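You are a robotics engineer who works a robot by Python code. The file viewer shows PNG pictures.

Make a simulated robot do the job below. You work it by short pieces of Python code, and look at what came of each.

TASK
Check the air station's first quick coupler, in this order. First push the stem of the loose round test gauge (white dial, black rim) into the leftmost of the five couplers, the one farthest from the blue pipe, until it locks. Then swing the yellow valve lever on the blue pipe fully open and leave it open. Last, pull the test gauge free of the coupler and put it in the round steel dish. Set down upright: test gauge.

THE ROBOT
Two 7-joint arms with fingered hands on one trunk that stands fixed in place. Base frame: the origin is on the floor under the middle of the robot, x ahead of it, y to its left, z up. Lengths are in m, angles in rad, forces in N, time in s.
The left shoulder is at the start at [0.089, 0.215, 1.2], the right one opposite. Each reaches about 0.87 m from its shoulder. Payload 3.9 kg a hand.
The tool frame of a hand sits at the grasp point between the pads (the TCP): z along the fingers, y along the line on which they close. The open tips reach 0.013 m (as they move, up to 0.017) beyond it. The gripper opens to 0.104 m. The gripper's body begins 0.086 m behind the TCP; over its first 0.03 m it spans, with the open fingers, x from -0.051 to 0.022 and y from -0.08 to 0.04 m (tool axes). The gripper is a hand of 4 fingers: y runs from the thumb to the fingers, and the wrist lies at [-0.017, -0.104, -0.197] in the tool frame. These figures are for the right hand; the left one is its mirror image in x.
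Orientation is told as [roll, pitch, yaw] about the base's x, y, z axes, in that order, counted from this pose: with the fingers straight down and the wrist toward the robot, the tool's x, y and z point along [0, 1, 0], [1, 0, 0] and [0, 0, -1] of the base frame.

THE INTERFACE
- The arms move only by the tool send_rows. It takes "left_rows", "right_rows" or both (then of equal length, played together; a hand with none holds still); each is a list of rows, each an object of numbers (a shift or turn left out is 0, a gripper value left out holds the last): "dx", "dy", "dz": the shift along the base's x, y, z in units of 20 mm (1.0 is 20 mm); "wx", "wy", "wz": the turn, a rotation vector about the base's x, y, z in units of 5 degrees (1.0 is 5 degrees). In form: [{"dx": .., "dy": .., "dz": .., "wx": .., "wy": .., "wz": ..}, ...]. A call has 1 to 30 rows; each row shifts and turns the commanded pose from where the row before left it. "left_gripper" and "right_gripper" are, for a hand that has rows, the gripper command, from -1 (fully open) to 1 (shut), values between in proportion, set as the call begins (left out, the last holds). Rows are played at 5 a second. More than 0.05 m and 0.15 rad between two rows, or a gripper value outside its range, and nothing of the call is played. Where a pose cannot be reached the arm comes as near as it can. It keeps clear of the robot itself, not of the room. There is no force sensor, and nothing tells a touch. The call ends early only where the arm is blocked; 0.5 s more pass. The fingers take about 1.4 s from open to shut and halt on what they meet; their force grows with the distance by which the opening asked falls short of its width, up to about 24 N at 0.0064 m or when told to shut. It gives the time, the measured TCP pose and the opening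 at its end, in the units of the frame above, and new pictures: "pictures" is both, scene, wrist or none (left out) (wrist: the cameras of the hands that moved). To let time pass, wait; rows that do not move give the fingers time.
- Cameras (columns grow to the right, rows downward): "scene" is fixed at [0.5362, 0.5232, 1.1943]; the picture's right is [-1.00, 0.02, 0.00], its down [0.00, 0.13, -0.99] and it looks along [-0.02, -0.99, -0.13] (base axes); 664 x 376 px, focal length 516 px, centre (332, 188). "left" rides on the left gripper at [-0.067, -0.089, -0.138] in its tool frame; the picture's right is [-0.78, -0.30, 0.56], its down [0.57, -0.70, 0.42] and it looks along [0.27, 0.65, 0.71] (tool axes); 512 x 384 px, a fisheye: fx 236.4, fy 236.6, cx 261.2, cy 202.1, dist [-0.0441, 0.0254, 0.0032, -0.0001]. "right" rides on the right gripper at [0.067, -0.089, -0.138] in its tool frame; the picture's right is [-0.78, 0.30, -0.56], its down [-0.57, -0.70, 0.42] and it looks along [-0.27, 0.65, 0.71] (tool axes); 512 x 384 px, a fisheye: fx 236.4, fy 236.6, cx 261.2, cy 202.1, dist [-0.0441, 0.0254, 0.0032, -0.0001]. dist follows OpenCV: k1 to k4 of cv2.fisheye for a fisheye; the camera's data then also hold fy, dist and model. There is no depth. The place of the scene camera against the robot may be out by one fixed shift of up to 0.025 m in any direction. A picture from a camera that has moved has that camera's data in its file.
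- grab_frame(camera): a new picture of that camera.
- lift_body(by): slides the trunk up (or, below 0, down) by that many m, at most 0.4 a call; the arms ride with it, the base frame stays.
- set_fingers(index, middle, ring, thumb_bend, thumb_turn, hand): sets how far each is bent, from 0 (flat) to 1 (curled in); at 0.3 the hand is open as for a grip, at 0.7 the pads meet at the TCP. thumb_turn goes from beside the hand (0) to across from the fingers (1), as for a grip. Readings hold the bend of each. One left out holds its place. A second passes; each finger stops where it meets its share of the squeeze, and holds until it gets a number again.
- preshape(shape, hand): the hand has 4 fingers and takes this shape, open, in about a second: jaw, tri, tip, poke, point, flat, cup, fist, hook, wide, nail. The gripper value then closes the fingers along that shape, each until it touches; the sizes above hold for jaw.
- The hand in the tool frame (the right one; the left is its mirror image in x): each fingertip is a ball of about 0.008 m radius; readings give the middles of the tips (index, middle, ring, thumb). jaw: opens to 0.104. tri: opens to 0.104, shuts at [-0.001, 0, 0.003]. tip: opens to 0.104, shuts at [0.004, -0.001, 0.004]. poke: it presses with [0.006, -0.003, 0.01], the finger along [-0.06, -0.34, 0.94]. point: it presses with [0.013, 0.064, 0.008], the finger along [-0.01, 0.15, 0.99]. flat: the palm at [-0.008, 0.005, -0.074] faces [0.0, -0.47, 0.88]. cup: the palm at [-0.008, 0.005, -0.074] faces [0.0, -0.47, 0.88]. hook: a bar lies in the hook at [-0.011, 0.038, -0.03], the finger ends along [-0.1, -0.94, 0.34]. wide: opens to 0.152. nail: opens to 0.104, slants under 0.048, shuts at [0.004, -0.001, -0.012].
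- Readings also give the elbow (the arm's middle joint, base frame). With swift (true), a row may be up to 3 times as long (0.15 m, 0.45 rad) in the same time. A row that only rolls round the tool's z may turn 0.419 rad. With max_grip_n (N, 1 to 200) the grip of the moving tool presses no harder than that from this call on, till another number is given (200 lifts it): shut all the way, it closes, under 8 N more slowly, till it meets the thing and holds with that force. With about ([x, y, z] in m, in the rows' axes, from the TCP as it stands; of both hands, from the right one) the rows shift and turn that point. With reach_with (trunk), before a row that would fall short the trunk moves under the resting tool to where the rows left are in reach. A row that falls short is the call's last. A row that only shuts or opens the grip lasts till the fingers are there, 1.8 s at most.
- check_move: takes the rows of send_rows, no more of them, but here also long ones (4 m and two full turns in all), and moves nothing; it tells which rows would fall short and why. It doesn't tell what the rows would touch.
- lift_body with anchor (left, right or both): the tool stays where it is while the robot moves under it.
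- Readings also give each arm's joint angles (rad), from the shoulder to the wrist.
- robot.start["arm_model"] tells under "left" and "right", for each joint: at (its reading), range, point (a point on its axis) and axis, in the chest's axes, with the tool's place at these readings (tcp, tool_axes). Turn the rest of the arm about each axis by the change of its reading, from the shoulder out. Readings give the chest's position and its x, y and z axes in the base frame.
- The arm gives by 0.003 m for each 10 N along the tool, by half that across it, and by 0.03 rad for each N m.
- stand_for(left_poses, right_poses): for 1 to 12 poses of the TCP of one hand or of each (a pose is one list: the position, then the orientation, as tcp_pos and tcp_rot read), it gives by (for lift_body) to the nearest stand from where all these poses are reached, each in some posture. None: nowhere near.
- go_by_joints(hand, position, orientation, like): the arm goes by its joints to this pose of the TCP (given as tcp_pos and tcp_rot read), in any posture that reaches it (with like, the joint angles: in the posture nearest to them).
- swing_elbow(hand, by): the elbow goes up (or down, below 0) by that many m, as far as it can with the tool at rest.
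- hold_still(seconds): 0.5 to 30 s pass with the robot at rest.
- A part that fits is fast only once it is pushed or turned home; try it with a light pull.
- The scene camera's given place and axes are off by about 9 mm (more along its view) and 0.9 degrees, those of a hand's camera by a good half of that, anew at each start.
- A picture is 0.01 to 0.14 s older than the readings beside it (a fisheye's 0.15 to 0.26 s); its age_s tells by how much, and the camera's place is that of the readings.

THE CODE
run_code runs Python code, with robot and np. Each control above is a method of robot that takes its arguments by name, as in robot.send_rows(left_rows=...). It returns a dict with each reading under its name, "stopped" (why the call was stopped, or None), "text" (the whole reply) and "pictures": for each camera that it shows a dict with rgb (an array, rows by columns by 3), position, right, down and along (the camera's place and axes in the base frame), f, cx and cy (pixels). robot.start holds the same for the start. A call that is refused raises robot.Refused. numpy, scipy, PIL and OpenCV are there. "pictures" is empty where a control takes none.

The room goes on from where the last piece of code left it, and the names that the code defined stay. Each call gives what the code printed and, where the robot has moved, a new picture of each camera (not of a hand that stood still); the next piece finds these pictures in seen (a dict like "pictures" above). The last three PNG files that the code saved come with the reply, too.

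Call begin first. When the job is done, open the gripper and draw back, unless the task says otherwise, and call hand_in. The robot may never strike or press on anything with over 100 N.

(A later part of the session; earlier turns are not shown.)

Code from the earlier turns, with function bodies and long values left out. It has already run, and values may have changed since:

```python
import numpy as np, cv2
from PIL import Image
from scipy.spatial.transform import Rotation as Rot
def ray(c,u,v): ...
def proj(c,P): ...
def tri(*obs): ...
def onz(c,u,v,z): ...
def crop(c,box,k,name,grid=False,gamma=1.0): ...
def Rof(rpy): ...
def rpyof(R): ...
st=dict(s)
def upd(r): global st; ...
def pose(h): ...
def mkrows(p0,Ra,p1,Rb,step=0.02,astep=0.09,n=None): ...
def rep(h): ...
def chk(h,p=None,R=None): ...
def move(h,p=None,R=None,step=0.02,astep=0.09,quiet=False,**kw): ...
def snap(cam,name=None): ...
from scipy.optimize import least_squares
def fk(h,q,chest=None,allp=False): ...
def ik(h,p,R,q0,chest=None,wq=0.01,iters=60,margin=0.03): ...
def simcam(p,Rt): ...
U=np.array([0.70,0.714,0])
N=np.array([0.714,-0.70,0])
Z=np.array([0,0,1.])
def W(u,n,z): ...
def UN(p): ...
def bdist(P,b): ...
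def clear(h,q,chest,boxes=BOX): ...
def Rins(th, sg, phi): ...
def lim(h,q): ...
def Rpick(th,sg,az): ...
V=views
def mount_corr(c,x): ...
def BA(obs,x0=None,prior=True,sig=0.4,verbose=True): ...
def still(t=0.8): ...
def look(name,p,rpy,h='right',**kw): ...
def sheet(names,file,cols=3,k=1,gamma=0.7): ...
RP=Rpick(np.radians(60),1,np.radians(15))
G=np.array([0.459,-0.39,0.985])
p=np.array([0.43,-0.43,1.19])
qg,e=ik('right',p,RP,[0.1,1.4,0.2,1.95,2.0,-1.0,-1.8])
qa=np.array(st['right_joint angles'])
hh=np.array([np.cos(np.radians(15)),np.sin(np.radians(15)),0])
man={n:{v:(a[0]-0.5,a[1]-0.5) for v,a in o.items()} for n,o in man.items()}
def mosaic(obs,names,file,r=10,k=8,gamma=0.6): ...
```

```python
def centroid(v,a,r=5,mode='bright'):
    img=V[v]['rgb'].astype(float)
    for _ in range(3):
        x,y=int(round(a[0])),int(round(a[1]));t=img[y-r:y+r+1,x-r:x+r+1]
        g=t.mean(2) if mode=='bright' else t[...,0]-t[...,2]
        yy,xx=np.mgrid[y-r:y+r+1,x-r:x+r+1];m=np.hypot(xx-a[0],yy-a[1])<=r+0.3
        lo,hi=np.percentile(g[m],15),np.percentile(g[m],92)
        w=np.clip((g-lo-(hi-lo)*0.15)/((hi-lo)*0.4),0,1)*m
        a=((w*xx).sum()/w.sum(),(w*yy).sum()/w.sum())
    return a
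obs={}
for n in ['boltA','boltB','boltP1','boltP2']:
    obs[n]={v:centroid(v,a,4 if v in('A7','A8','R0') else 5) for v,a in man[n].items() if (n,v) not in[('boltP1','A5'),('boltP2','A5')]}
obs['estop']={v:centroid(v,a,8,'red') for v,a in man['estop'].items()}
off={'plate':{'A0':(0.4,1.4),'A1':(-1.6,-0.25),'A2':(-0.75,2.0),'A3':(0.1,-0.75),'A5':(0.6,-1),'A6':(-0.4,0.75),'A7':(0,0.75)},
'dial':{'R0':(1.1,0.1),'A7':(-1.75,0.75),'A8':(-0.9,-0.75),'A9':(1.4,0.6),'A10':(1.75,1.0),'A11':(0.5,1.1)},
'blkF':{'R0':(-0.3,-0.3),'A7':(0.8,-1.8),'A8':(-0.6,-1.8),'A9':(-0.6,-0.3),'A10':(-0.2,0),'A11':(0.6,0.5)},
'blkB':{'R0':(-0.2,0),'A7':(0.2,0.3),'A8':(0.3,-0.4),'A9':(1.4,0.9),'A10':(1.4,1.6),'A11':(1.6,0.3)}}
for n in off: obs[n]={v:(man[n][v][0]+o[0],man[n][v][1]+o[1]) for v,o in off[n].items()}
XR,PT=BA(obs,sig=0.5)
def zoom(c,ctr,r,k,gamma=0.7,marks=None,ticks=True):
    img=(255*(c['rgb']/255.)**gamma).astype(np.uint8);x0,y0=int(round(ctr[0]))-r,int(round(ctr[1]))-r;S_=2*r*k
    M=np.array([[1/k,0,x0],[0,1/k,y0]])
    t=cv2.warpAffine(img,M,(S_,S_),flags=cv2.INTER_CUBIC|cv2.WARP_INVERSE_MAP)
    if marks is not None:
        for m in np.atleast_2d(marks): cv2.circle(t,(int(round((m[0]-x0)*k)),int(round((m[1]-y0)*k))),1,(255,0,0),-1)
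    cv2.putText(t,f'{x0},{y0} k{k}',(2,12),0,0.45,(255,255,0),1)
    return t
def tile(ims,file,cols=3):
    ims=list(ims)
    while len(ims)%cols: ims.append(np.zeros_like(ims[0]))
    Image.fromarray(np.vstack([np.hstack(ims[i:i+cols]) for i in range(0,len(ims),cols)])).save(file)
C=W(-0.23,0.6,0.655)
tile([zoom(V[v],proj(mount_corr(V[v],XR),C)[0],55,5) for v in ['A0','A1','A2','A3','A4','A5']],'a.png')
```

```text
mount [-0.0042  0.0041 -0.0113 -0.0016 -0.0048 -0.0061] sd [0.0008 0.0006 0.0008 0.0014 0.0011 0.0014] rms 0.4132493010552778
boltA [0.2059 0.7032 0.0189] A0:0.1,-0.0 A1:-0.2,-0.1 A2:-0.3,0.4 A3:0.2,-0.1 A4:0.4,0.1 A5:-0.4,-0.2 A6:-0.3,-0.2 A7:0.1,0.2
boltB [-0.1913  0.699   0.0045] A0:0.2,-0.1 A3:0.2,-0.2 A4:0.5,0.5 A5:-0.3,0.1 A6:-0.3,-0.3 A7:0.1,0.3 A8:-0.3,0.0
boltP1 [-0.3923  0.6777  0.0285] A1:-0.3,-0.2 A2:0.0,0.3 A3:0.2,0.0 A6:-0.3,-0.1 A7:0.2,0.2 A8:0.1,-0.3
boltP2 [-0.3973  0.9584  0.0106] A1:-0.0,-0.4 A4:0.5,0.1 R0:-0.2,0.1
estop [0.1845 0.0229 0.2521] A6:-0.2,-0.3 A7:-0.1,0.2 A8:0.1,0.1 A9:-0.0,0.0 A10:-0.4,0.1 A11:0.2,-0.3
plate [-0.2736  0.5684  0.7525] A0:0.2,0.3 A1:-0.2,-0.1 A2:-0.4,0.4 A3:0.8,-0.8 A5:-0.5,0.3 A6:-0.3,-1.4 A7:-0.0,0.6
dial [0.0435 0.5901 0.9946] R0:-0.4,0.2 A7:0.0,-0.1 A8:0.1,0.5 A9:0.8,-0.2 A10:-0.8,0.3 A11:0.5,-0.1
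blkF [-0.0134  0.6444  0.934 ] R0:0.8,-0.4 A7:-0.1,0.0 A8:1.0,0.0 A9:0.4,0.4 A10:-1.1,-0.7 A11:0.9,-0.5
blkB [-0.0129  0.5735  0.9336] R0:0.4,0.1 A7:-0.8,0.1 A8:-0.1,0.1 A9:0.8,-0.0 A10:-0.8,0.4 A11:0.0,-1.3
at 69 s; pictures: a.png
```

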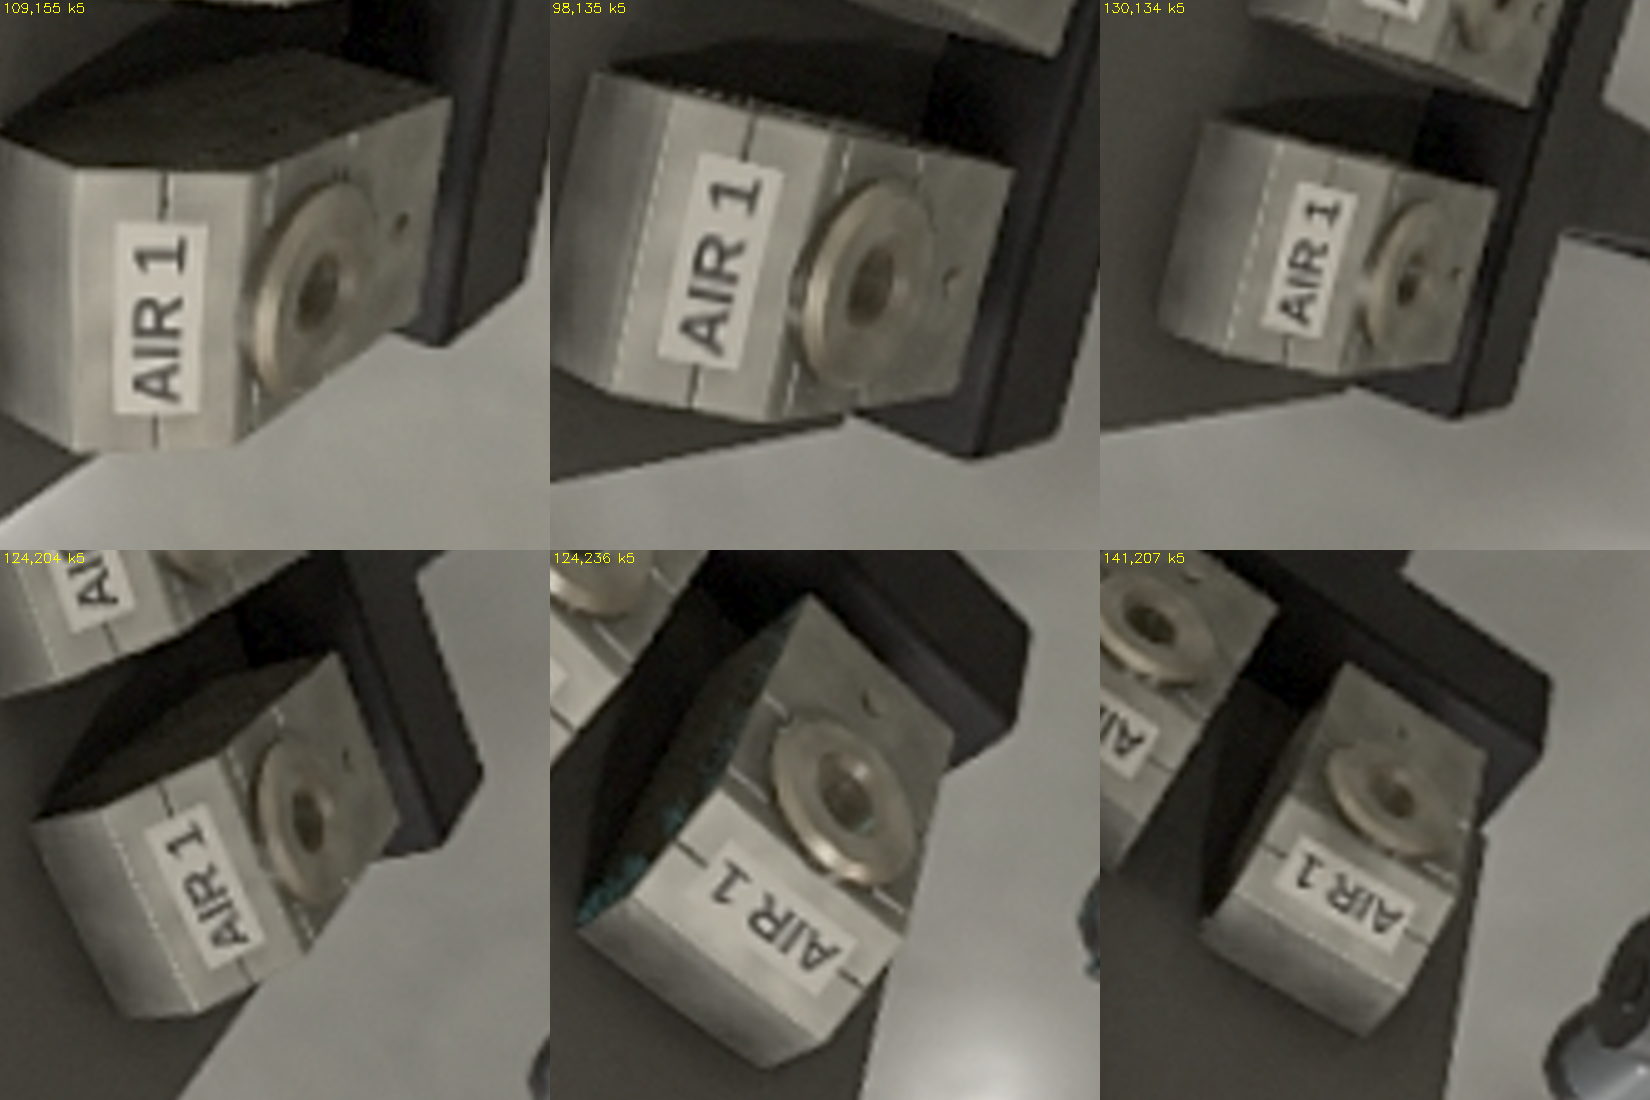

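```python
org={'A0':(109,155,0,0),'A1':(98,135,550,0),'A2':(130,134,1100,0),'A3':(124,204,0,550),'A4':(124,236,550,550),'A5':(141,207,1100,550)}
nm=['bp','bm','fp','fm','lBR','lTR','lTL','lBL','cp','cm','hole']
pk={'A0':[(447,97),(416,319),(253,173),(235,444),(208,225),(118,222),(114,413),(200,413),(76,169),(75,451),(320,292)],
'A1':[(1014,170),(957,391),(833,128),(767,420),(783,172),(700,152),(658,358),(737,371),(673,95),(610,389),(871,287)],
'A2':[(1497,188),(1455,359),(1394,169),(1340,373),(1357,196),(1297,183),(1262,328),(1320,338),(1278,139),(1224,354),(1411,285)],
'A3':[(333,653),(398,822),(218,757),(308,952),(203,802),(144,828),(209,969),(265,943),(103,808),(197,1013),(309,822)],
'A4':[(811,595),(953,738),(722,789),(905,934),(725,838),(686,889),(815,994),(855,942),(633,895),(823,1043),(846,797)],
'A5':[(1347,661),(1485,752),(1293,799),(1455,897),(1301,838),(1279,882),(1393,950),(1417,908),(1244,890),(1405,988),(1396,802)]}
for i,n in enumerate(nm):
    obs[n]={v:(org[v][0]+(pk[v][i][0]-org[v][2])/5,org[v][1]+(pk[v][i][1]-org[v][3])/5) for v in pk}
def wcorr(c,y):
    d=dict(c);Rw=Rot.from_rotvec(y[3:]).as_matrix()
    d['position']=c['position']+y[:3]
    for k in('right','down','along'): d[k]=Rw@c[k]
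    return d
def BA2(obs,sig=0.3,sp=0.0005,sr=0.001,verbose=True):
    names=list(obs);vs=sorted({v for n in names for v in obs[n]})
    P=[tri(*[(mount_corr(V[v],XR),a[0],a[1]) for v,a in obs[n].items()])[0] for n in names]
    nv=len(vs);x=np.r_[XR,np.zeros(6*nv),np.ravel(P)]
    idx={v:[i for i,n in enumerate(names) if v in obs[n]] for v in vs}
    uv={v:np.array([obs[names[i]][v] for i in idx[v]]) for v in vs}
    def cams(x): return {v:wcorr(mount_corr(V[v],x[:6]),x[6+6*j:12+6*j]) for j,v in enumerate(vs)}
    def f(x):
        cs=cams(x);P=x[6+6*nv:].reshape(-1,3)
        r=[((proj(cs[v],P[idx[v]])-uv[v])/sig).ravel() for v in vs]
        return np.r_[np.concatenate(r),x[:3]/0.007,x[3:6]/0.01,(x[6:6+6*nv].reshape(-1,6)/([sp]*3+[sr]*3)).ravel()]
    o=least_squares(f,x,loss='soft_l1',x_scale=0.01,max_nfev=30);x=o.x
    sd=np.sqrt(np.diag(np.linalg.inv(o.jac.T@o.jac)));cs=cams(x);P=x[6+6*nv:].reshape(-1,3)
    print('mount',x[:6],'sd',sd[:6])
    if verbose:
        for i,n in enumerate(names):
            r=np.array([proj(cs[v],P[i])[0]-a for v,a in obs[n].items()]);print(n,UN(P[i]),'sd',sd[6+6*nv+3*i:9+6*nv+3*i],'res',np.abs(r).max().round(2))
        for j,v in enumerate(vs):print(v,x[6+6*j:12+6*j])
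    return x[:6],dict(zip(names,P)),cs
XR,PT,CS=BA2(obs)
```

```text
mount [-0.0041  0.004  -0.0114 -0.0023 -0.005  -0.0054] sd [0.0006 0.0005 0.0008 0.0011 0.0009 0.0012]
boltA [0.2054 0.7034 0.0193] sd [0.0028 0.0032 0.0093] res 0.2
boltB [-0.1911  0.6992  0.0112] sd [0.0012 0.0009 0.0139] res 0.16
boltP1 [-0.3974  0.6766  0.0088] sd [0.0033 0.0025 0.015 ] res 0.22
boltP2 [-0.3979  0.9571  0.0133] sd [0.0015 0.009  0.0219] res 0.15
estop [0.1858 0.0212 0.2502] sd [0.0016 0.0051 0.0061] res 0.12
plate [-0.2735  0.5683  0.7527] sd [0.001  0.0007 0.0009] res 0.47
dial [0.0437 0.59   0.9942] sd [0.0006 0.0008 0.001 ] res 0.71
blkF [-0.0133  0.6442  0.9337] sd [0.0006 0.0007 0.0012] res 0.95
blkB [-0.013   0.5734  0.9335] sd [0.0005 0.0008 0.0012] res 0.61
bp [-0.2061  0.6077  0.6132] sd [0.0011 0.0008 0.0021] res 1.15
bm [-0.2491  0.6094  0.617 ] sd [0.0011 0.0006 0.0018] res 0.6
fp [-0.2062  0.6083  0.6751] sd [0.001  0.0008 0.0016] res 1.05
fm [-0.2503  0.6067  0.6731] sd [0.001  0.0006 0.0013] res 0.49
lBR [-0.2133  0.6035  0.6787] sd [0.0009 0.0007 0.0013] res 0.67
lTR [-0.2138  0.5929  0.6857] sd [0.0011 0.0008 0.0015] res 0.63
lTL [-0.2438  0.5934  0.6869] sd [0.001  0.0007 0.0012] res 0.82
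lBL [-0.2433  0.6033  0.6791] sd [0.0009 0.0006 0.0012] res 0.67
cp [-0.2066  0.5888  0.6906] sd [0.0009 0.0008 0.0013] res 1.8
cm [-0.2502  0.5889  0.6918] sd [0.0011 0.0007 0.0012] res 1.01
hole [-0.229   0.6103  0.6568] sd [0.001  0.0007 0.0015] res 0.98
A0 [ 0.0002 -0.0001  0.0002  0.0001 -0.0005  0.0003]
A1 [-0.0006  0.0001 -0.0002  0.0009  0.0001 -0.    ]
A10 [ 0.     -0.0004 -0.0008 -0.0006  0.0001 -0.0004]
A11 [-0.0004  0.0004  0.      0.0003  0.0002  0.0004]
A2 [-0.0002 -0.0002 -0.     -0.0009  0.0008 -0.0001]
A3 [ 0.0005  0.     -0.0005 -0.0002 -0.0008  0.0001]
A4 [-0.0004 -0.0009  0.0007 -0.0008  0.0005  0.0002]
A5 [ 0.0002  0.0006  0.0005  0.0008  0.     -0.0003]
A6 [ 0.0006  0.0002 -0.0008  0.0007 -0.0007 -0.0001]
A7 [-0.0001  0.0001  0.0002 -0.0003  0.0008 -0.0002]
A8 [-0.0002 -0.0002 -0.0002  0.0001 -0.0001  0.0001]
A9 [ 0.0003  0.0001  0.0005  0.0002 -0.0003  0.0001]
R0 [ 0.0001 -0.0001  0.0001 -0.0003  0.      0.    ]
at 69 s; pictures: none, as the robot has not moved
```

```python
U=U/np.linalg.norm(U);N=N/np.linalg.norm(N)
def rect(c,o,ex,ey,w,h,res,gamma=0.7):
    xs=np.arange(-w/2,w/2,res);ys=np.arange(-h/2,h/2,res)
    X,Y=np.meshgrid(xs,ys);P=o+X[...,None]*ex+Y[...,None]*ey
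    uv=proj(c,P.reshape(-1,3)).reshape(X.shape+(2,)).astype(np.float32)
    img=(255*(c['rgb']/255.)**gamma).astype(np.uint8)
    return cv2.remap(img,uv[...,0],uv[...,1],cv2.INTER_CUBIC)
ims=[]
for v in ['A0','A1','A2','A3','A4','A5']:
    t=rect(CS[v],W(-0.228,0.6125,0.657),U,-Z,0.06,0.06,0.000125)
    for rr in (0.005,0.0075,0.0165): cv2.circle(t,(240,240),int(rr/0.000125),(255,0,0),1)
    ims.append(t)
tile(ims,'a.png')
ims=[]
for v in ['A0','A1','A2','A3','A4','A5']:
    t=rect(CS[v],W(-0.13,0.6125,0.657),U,-Z,0.3,0.05,0.0002)
    cv2.line(t,(0,125),(1500,125),(255,0,0),1)
    for x in range(10,1500,50): cv2.line(t,(x,120),(x,130),(255,0,0),1)
    ims.append(t)
tile(ims,'b.png',1)
# plate top front edge
ims=[]
for v in ['A2','A3','A6','A7']:
    t=rect(CS[v],W(-0.1,0.568,0.7527),U,N,0.4,0.04,0.00025);cv2.line(t,(0,80),(1600,80),(255,0,0),1);ims.append(t)
for v in ['R0','A8','A9','A7']:
    t=rect(CS[v],W(0.13,0.6442,0.9337),U,N,0.4,0.04,0.00025,0.5);cv2.line(t,(0,80),(1600,80),(255,0,0),1);ims.append(t)
tile(ims,'c.png',1)
```

```text
at 69 s; pictures: a.png, b.png, c.png
```

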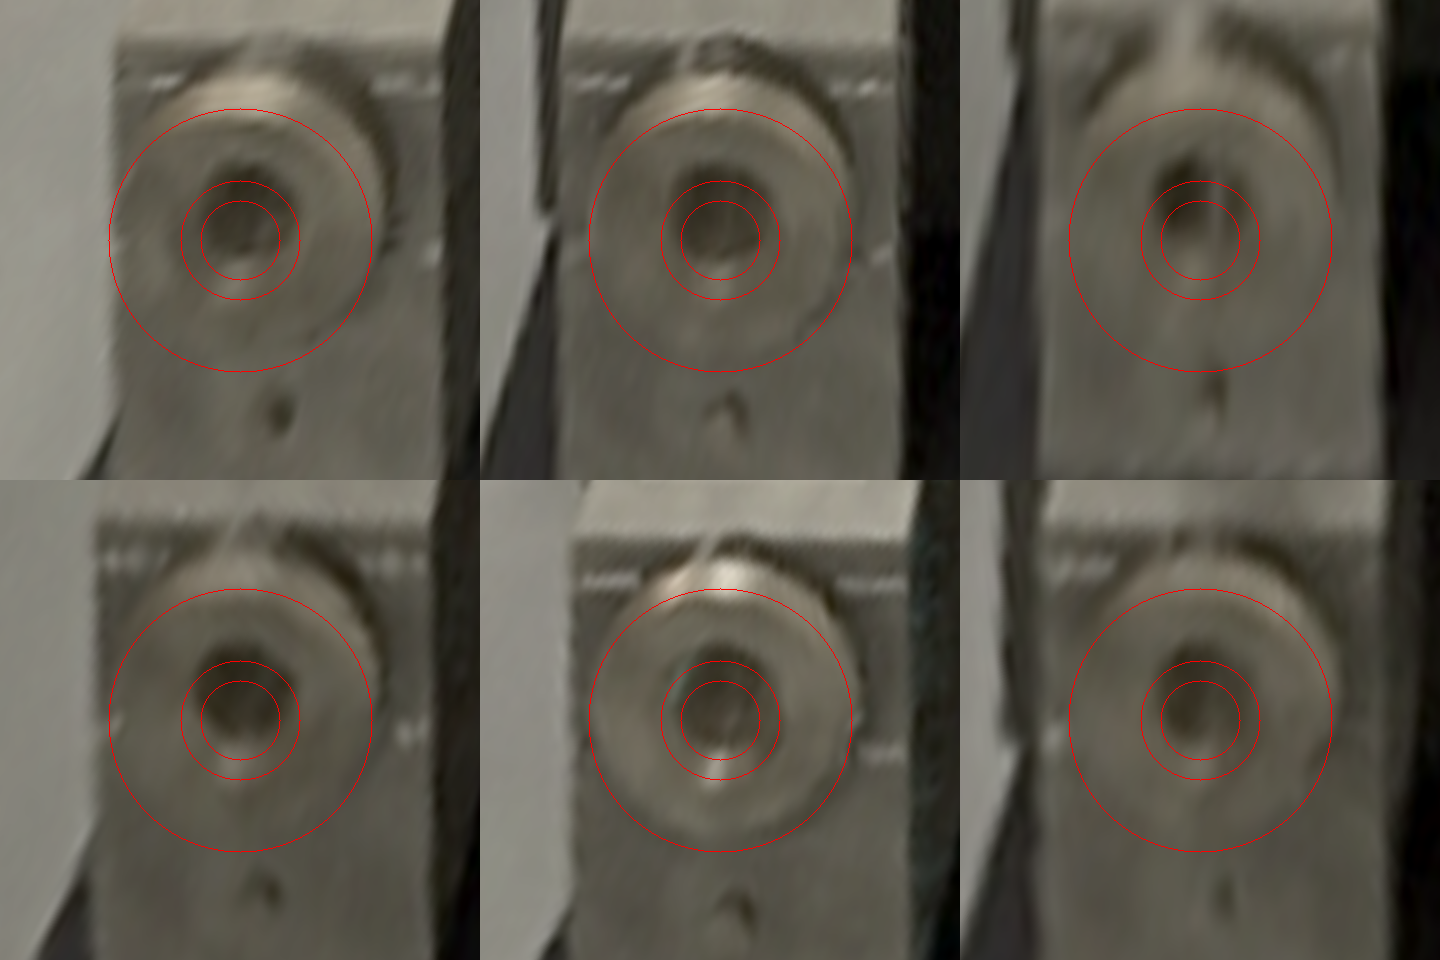

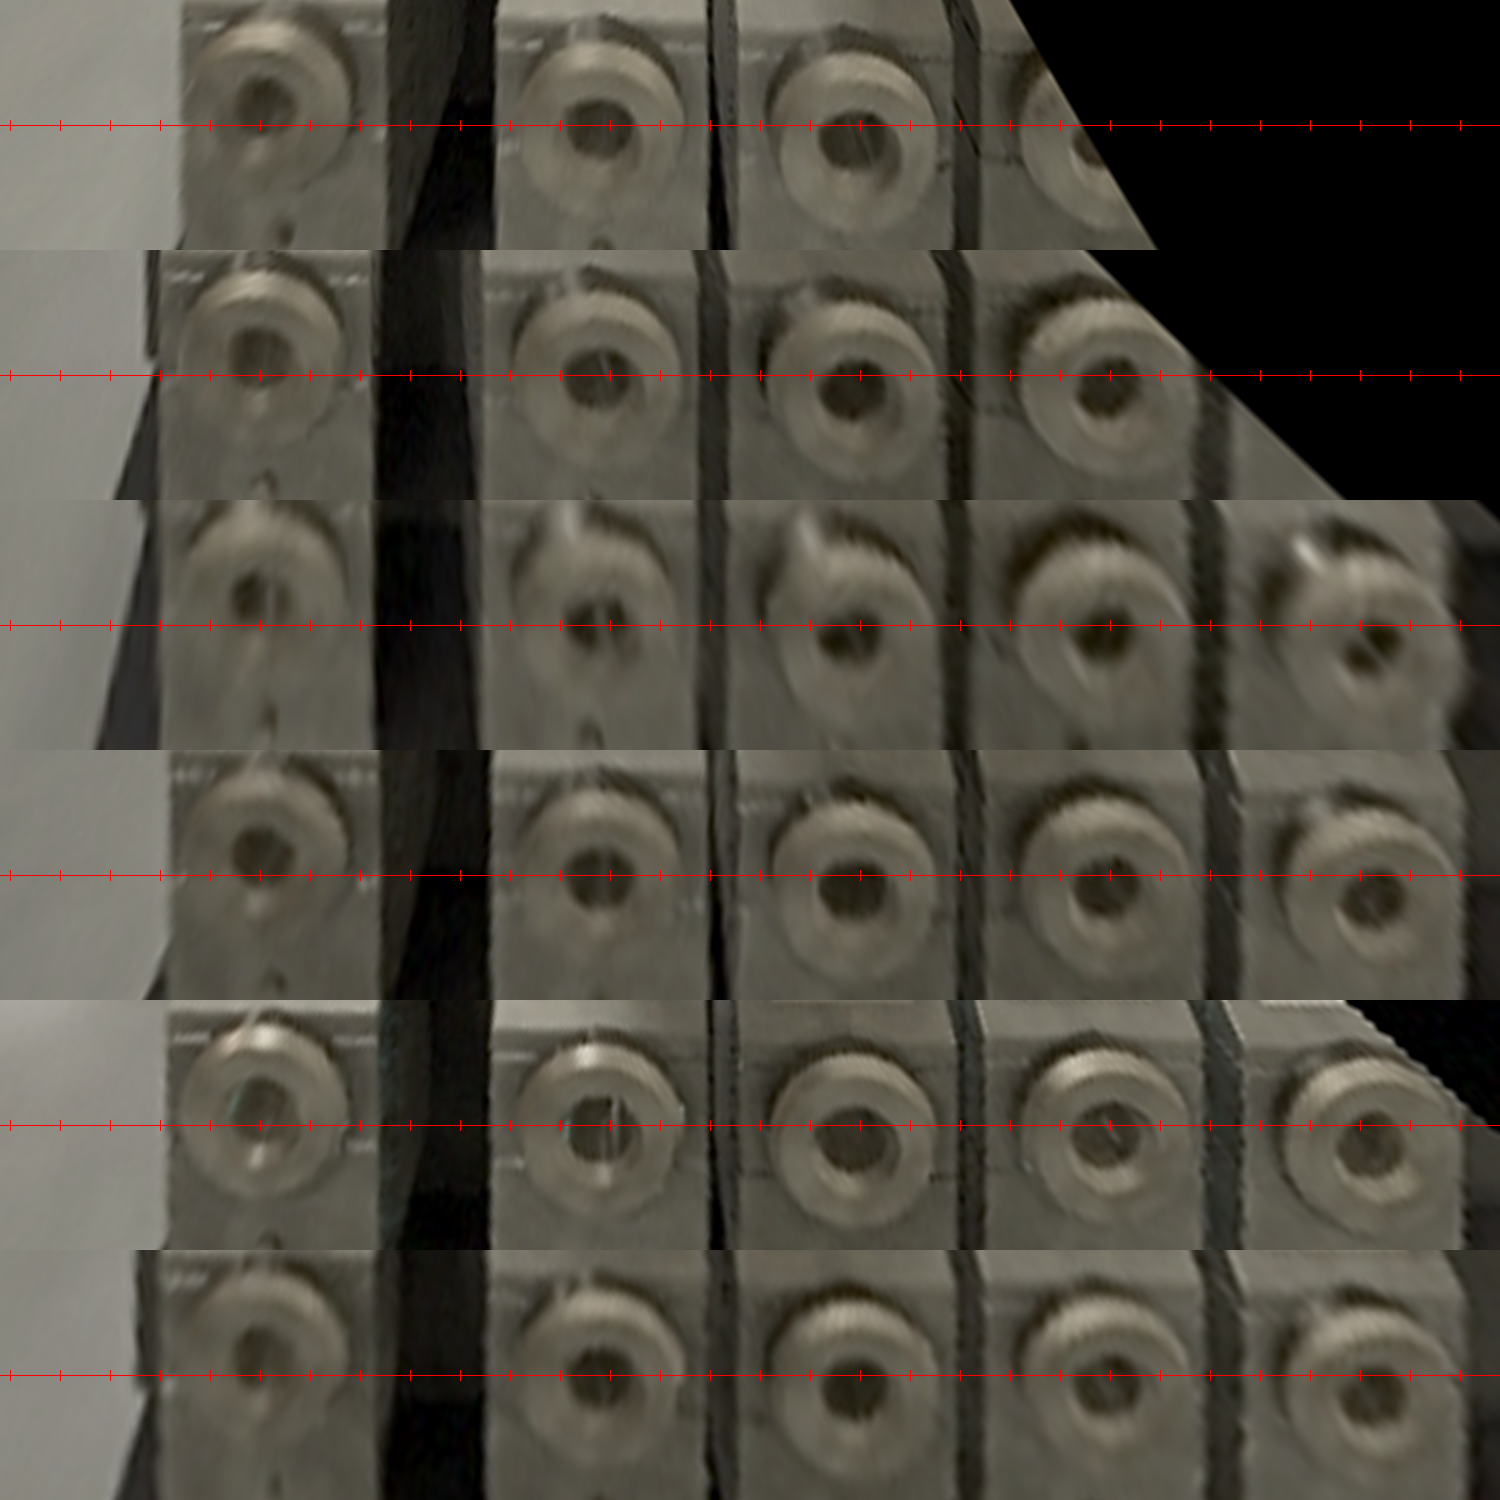

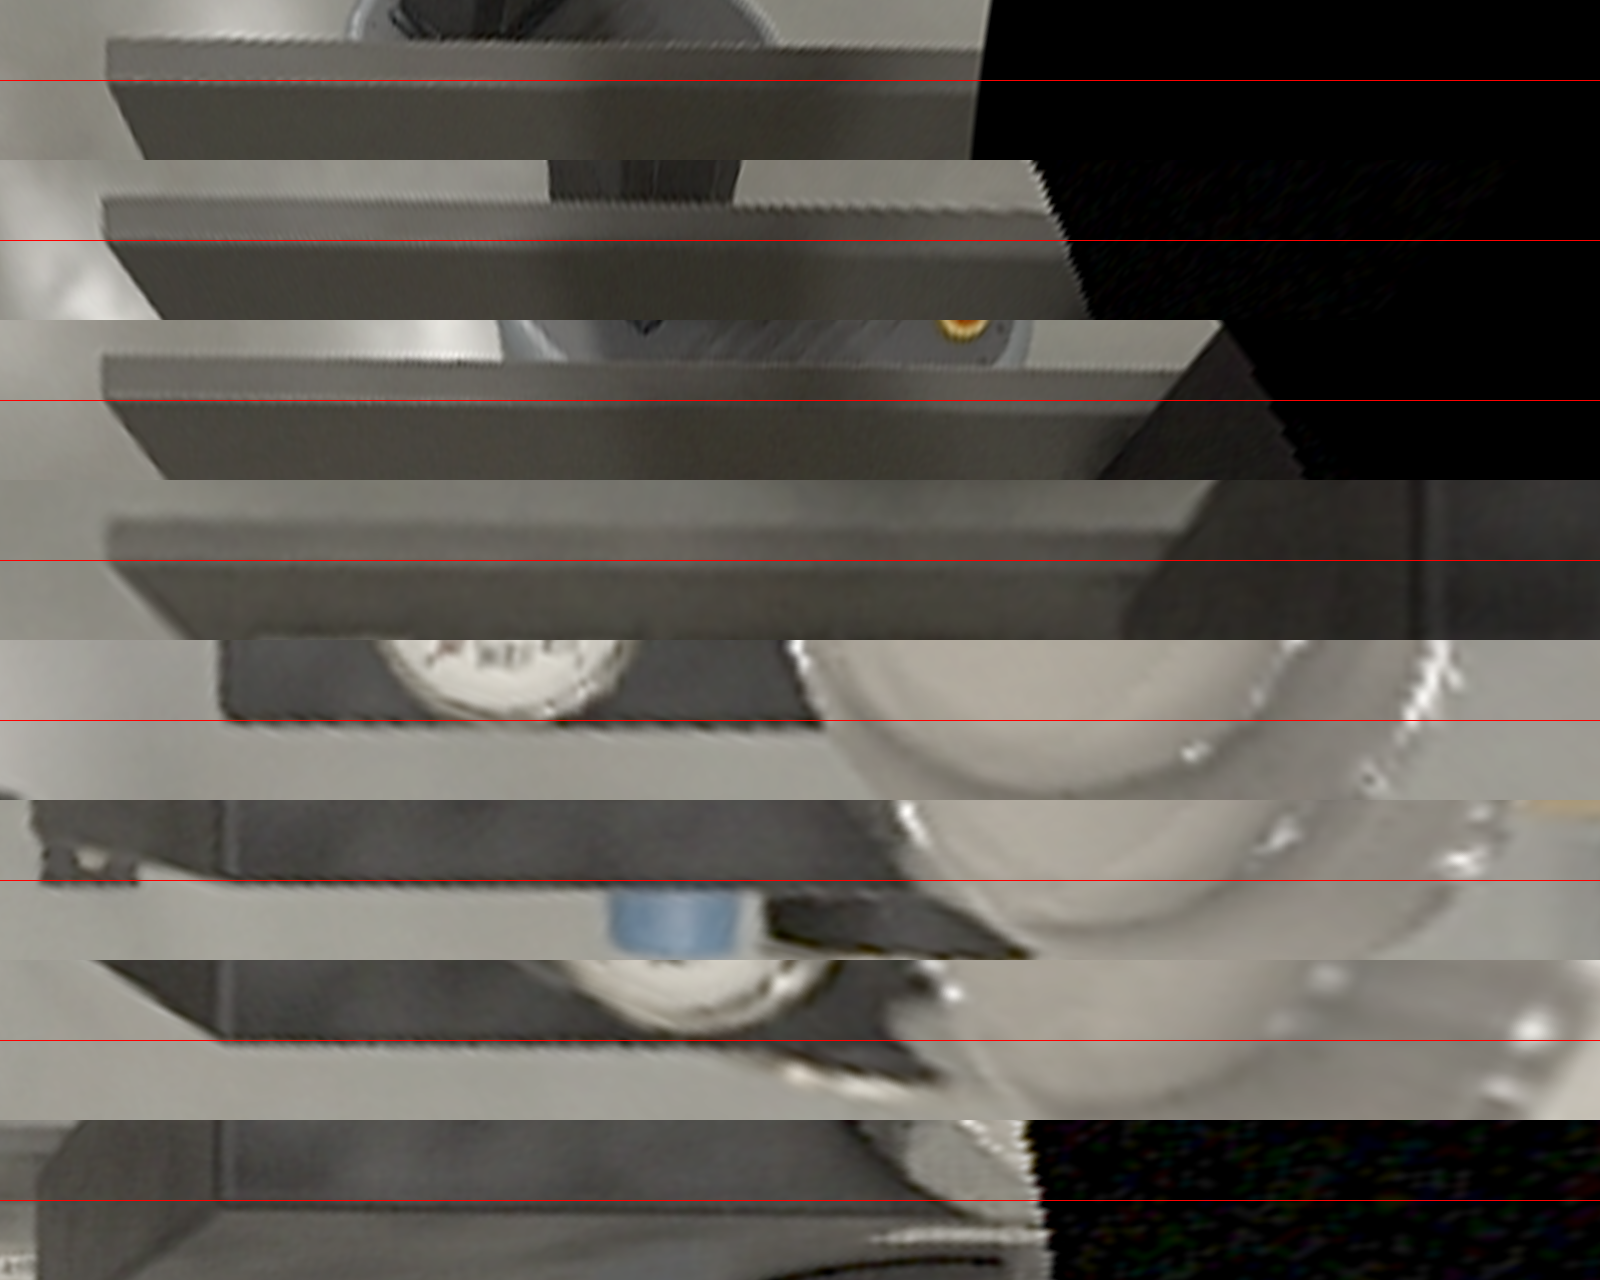

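```python
SOCK=W(-0.228,0.6118,0.6565); GD=PT['dial'].copy()
U2=U+0.013*N;U2/=np.linalg.norm(U2);N=np.cross(U2,Z);U=U2
print(U,N,'sock',SOCK,UN(SOCK),'dial',GD,UN(GD))
def cam(v): return CS[v] if v in CS else mount_corr(V[v],XR)
def side(c,ctr,axis,w=0.09,h=0.09,res=0.00015,gamma=0.5):
    d=ctr-c['position'];ex=np.cross(d,axis);ex/=np.linalg.norm(ex)
    return rect(c,ctr,ex,-axis,w,h,res,gamma)
def circ(ctr,axis,r,n=60):
    a=np.cross(axis,[0.3,0.5,0.8]);a/=np.linalg.norm(a);b=np.cross(axis,a);t=np.linspace(0,2*np.pi,n,endpoint=False)
    return ctr+r*(np.cos(t)[:,None]*a+np.sin(t)[:,None]*b)
ims=[]
for v in ['R0','A7','A8','A9','A10','A11']:
    t=rect(cam(v),GD,U,-N,0.075,0.075,0.00015)
    for rr in (0.0275,): cv2.circle(t,(250,250),int(rr/0.00015),(255,0,0),1)
    ims.append(t)
tile(ims,'a.png')
# lower side view, fingers well short of the gauge
look('A12',np.array([GD[0],GD[1],1.0])-0.09*hh,RP)
look('A13',np.array([GD[0],GD[1],0.985])-0.06*hh,RP)
tile([side(cam(v),GD-[0,0,0.03],Z) for v in ['A11','A12','A13']],'b.png')
```

```text
[0.7093 0.7049 0.    ] [ 0.7049 -0.7093  0.    ] sock [ 0.2773 -0.5911  0.6565] [-0.22    0.6147  0.6565] dial [ 0.4519 -0.3819  0.9942] [0.0514 0.5894 0.9942]
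right t 70.5 pos [0.3642, -0.4041, 0.9987] rot [-1.04, 0.002, 1.832] w 0.1038 stop None 
   q [-0.81, 0.88, 0.927, 2.218, 2.302, -1.293, -2.328] elbow [-0.0997, -0.4428, 1.0716]
right t 72.3 pos [0.3955, -0.3982, 0.9836] rot [-1.048, 0.006, 1.829] w 0.1038 stop None 
   q [-0.735, 0.937, 0.812, 2.18, 2.253, -1.218, -2.335] elbow [-0.0733, -0.4554, 1.0721]
at 72 s; pictures: scene, right, a.png, b.png
```

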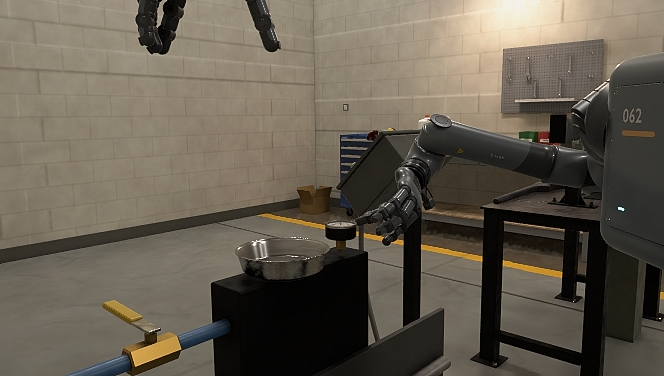

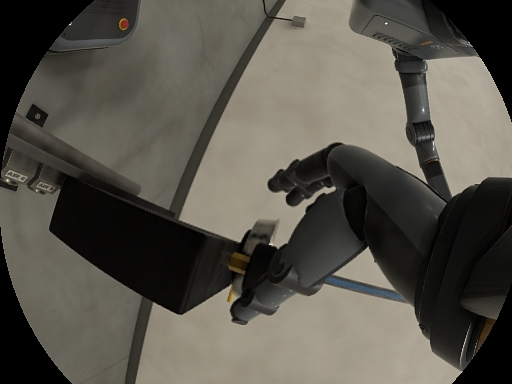

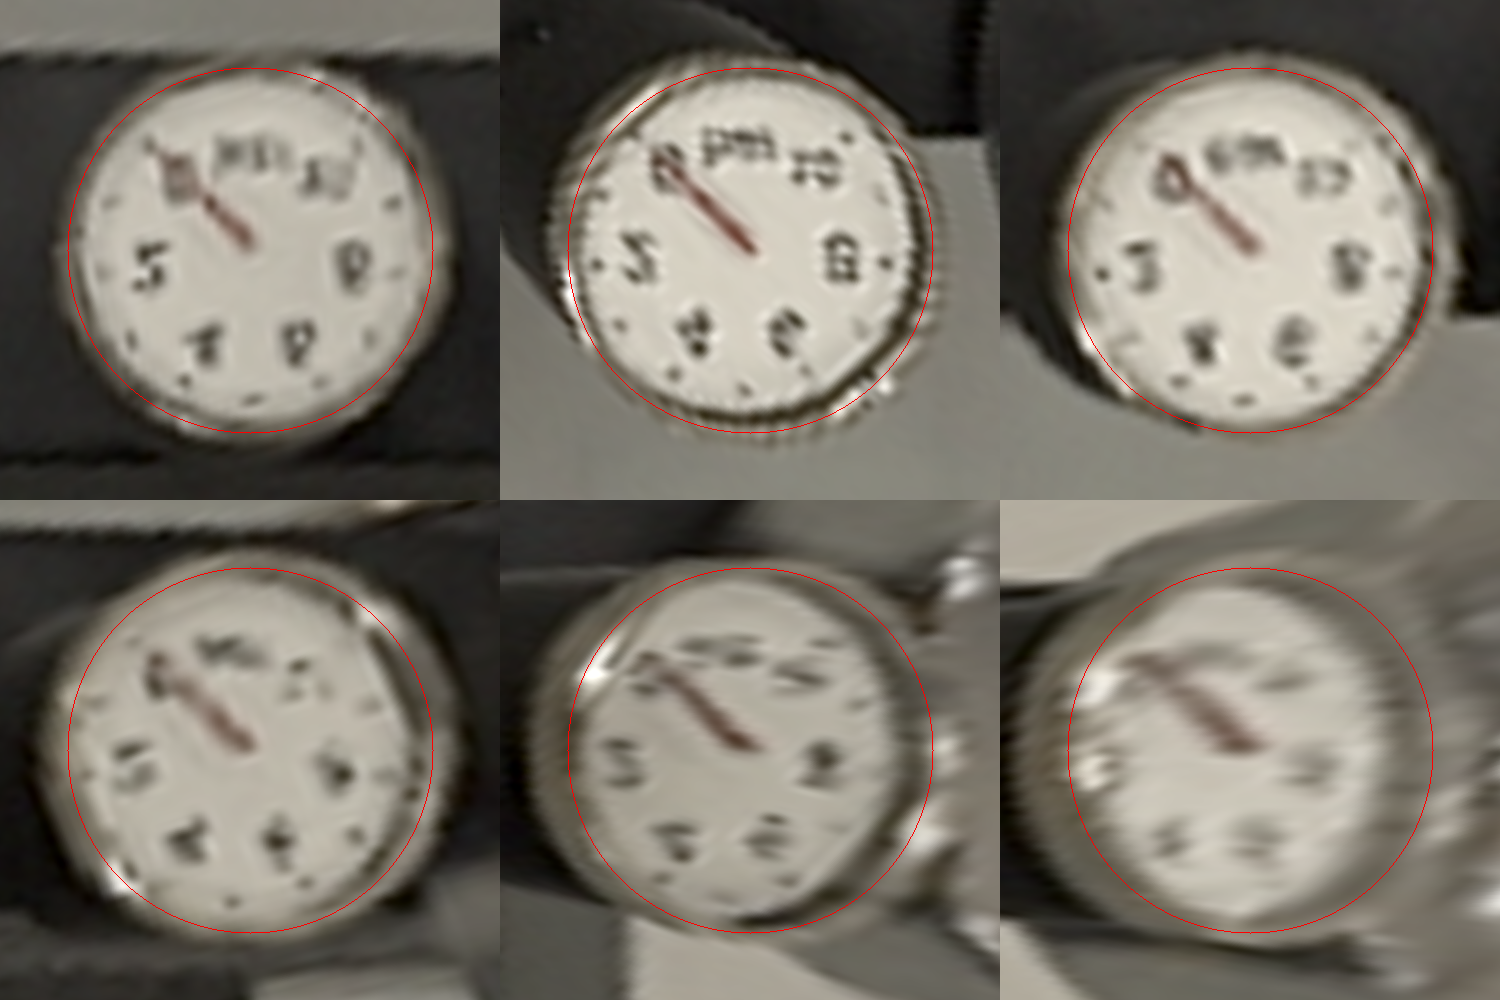

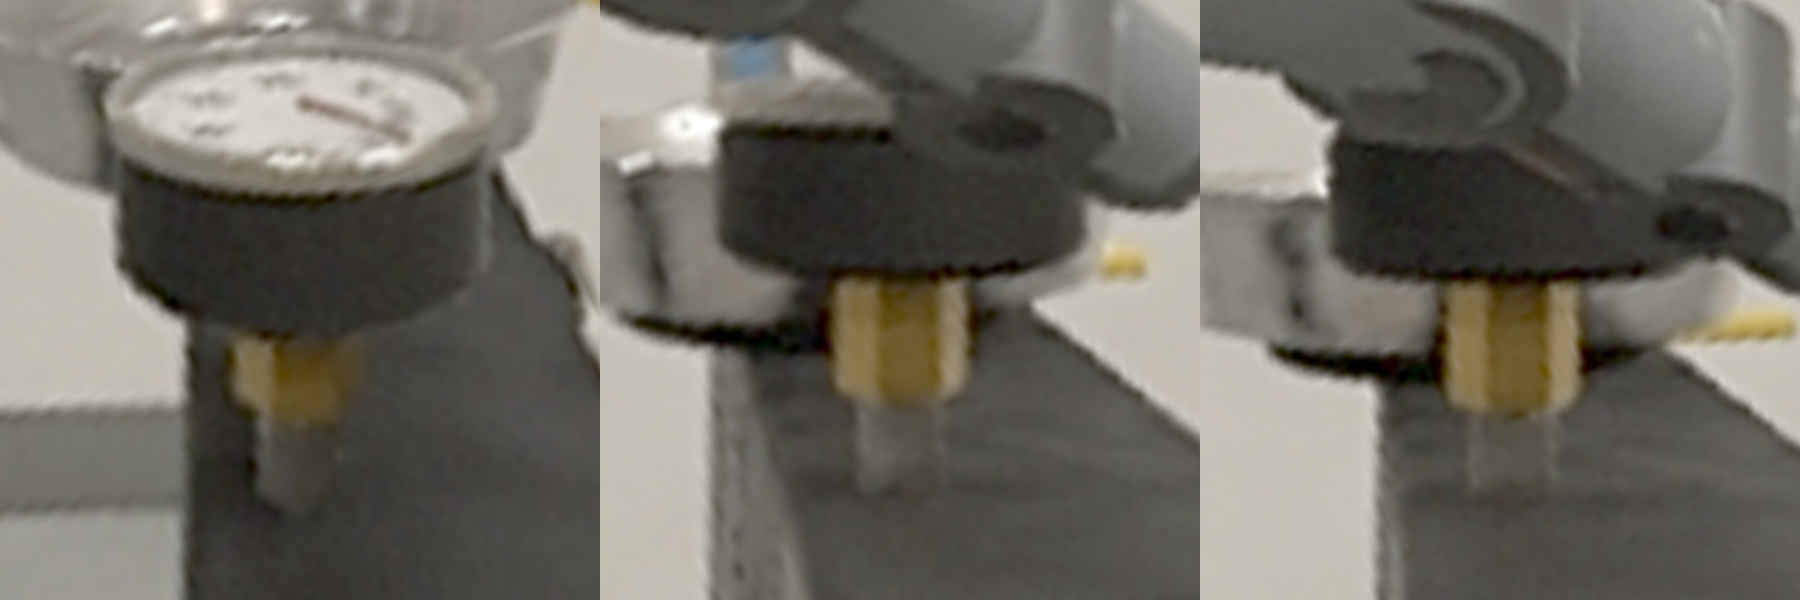

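```python
move('right',np.array([GD[0],GD[1],1.05])-0.09*hh,RP)
def grip(h,g,n=1,**kw):
    r=upd(robot.send_rows(**{h+'_rows':[dict(dx=0.0)]*n,h+'_gripper':g},**kw));return r
def tips(h='right'): print(st[h+'_shape'],'w',st[h+'_width'],'bend',st[h+'_bend'],'tips',st[h+'_fingertips'])
r=upd(robot.preshape(shape='tri',hand='right'));tips()
for g in (-0.5,-0.05,0.2):
    grip('right',g,5);tips()
still(0.5);c=snap('right','F1');crop(c,(200,120,400,340),5,'a.png',gamma=0.6)
```

```text
right t 73.6 pos [0.3654, -0.4054, 1.051] rot [-1.05, -0.002, 1.839] w 0.1038 stop None 
   q [-0.794, 0.922, 1.054, 2.224, 2.379, -1.332, -2.229] elbow [-0.0882, -0.4505, 1.0825]
tri w 0.1039 bend [0.3, 0.3, 0.93, 0.3, 0.98] tips [[0.013, 0.0588, 0.0025], [-0.0105, 0.0607, 0.0046], [-0.0298, -0.0073, -0.0505], [0.0, -0.06, 0.0009]]
tri w 0.0789 bend [0.4, 0.4, 0.95, 0.39, 0.99] tips [[0.0111, 0.0471, 0.0043], [-0.0108, 0.0469, 0.0035], [-0.0297, -0.0074, -0.0546], [0.0, -0.0481, 0.0029]]
tri w 0.0538 bend [0.49, 0.49, 0.95, 0.5, 1.0] tips [[0.0101, 0.0347, 0.004], [-0.0111, 0.0347, 0.0042], [-0.0297, -0.0074, -0.0546], [0.0001, -0.0359, 0.0031]]
tri w 0.0416 bend [0.54, 0.54, 0.95, 0.54, 1.0] tips [[0.0087, 0.0277, 0.0043], [-0.0108, 0.0277, 0.0035], [-0.0297, -0.0074, -0.0546], [0.0001, -0.0299, 0.0035]]
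at 81 s; pictures: scene, right, a.png
```

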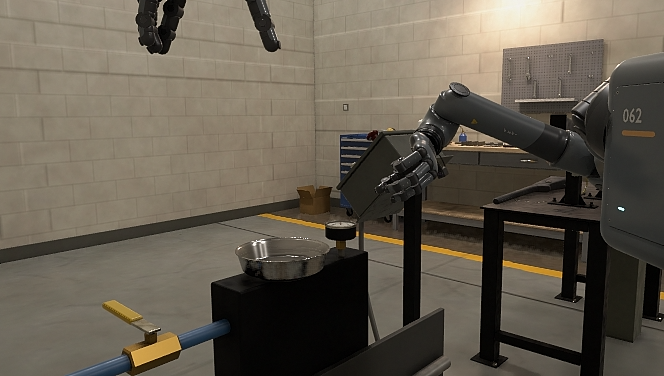

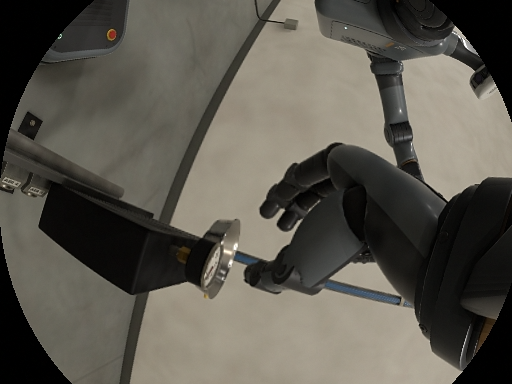

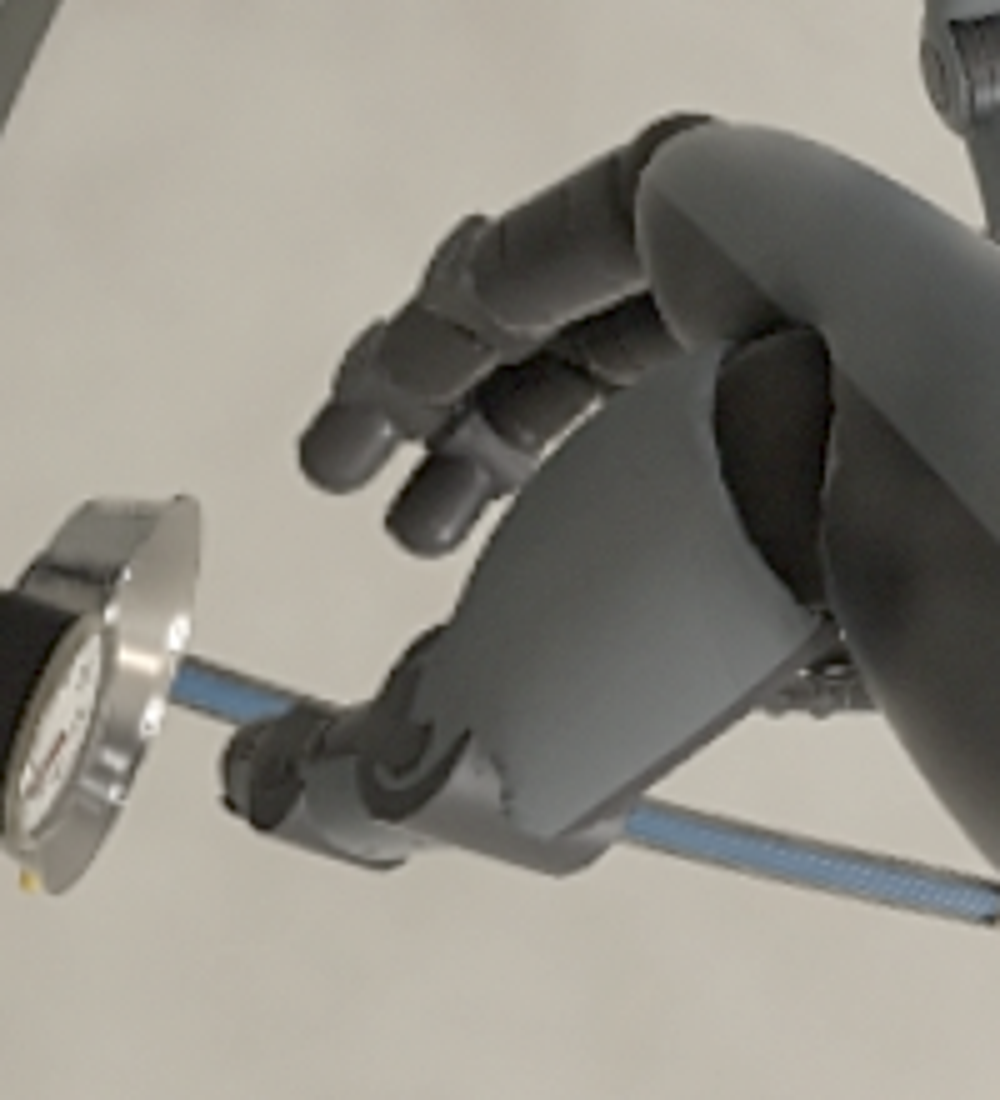

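```python
grip('right',-0.6,3);tips()
ims=[]
for v in ['R0','A8','A9','A10','A11','R1']:
    t=rect(cam(v),W(0.18,0.605,0.968),U,-N,0.2,0.2,0.0004)
    for rr in (0.075,): cv2.circle(t,(250,250),int(rr/0.0004),(255,0,0),1)
    ims.append(t)
tile(ims,'a.png')
```

```text
tri w 0.0831 bend [0.38, 0.38, 0.95, 0.38, 0.99] tips [[0.0112, 0.049, 0.0037], [-0.0107, 0.0488, 0.0042], [-0.0297, -0.0074, -0.0546], [-0.0003, -0.0504, 0.0031]]
at 82 s; pictures: scene, right, a.png
```

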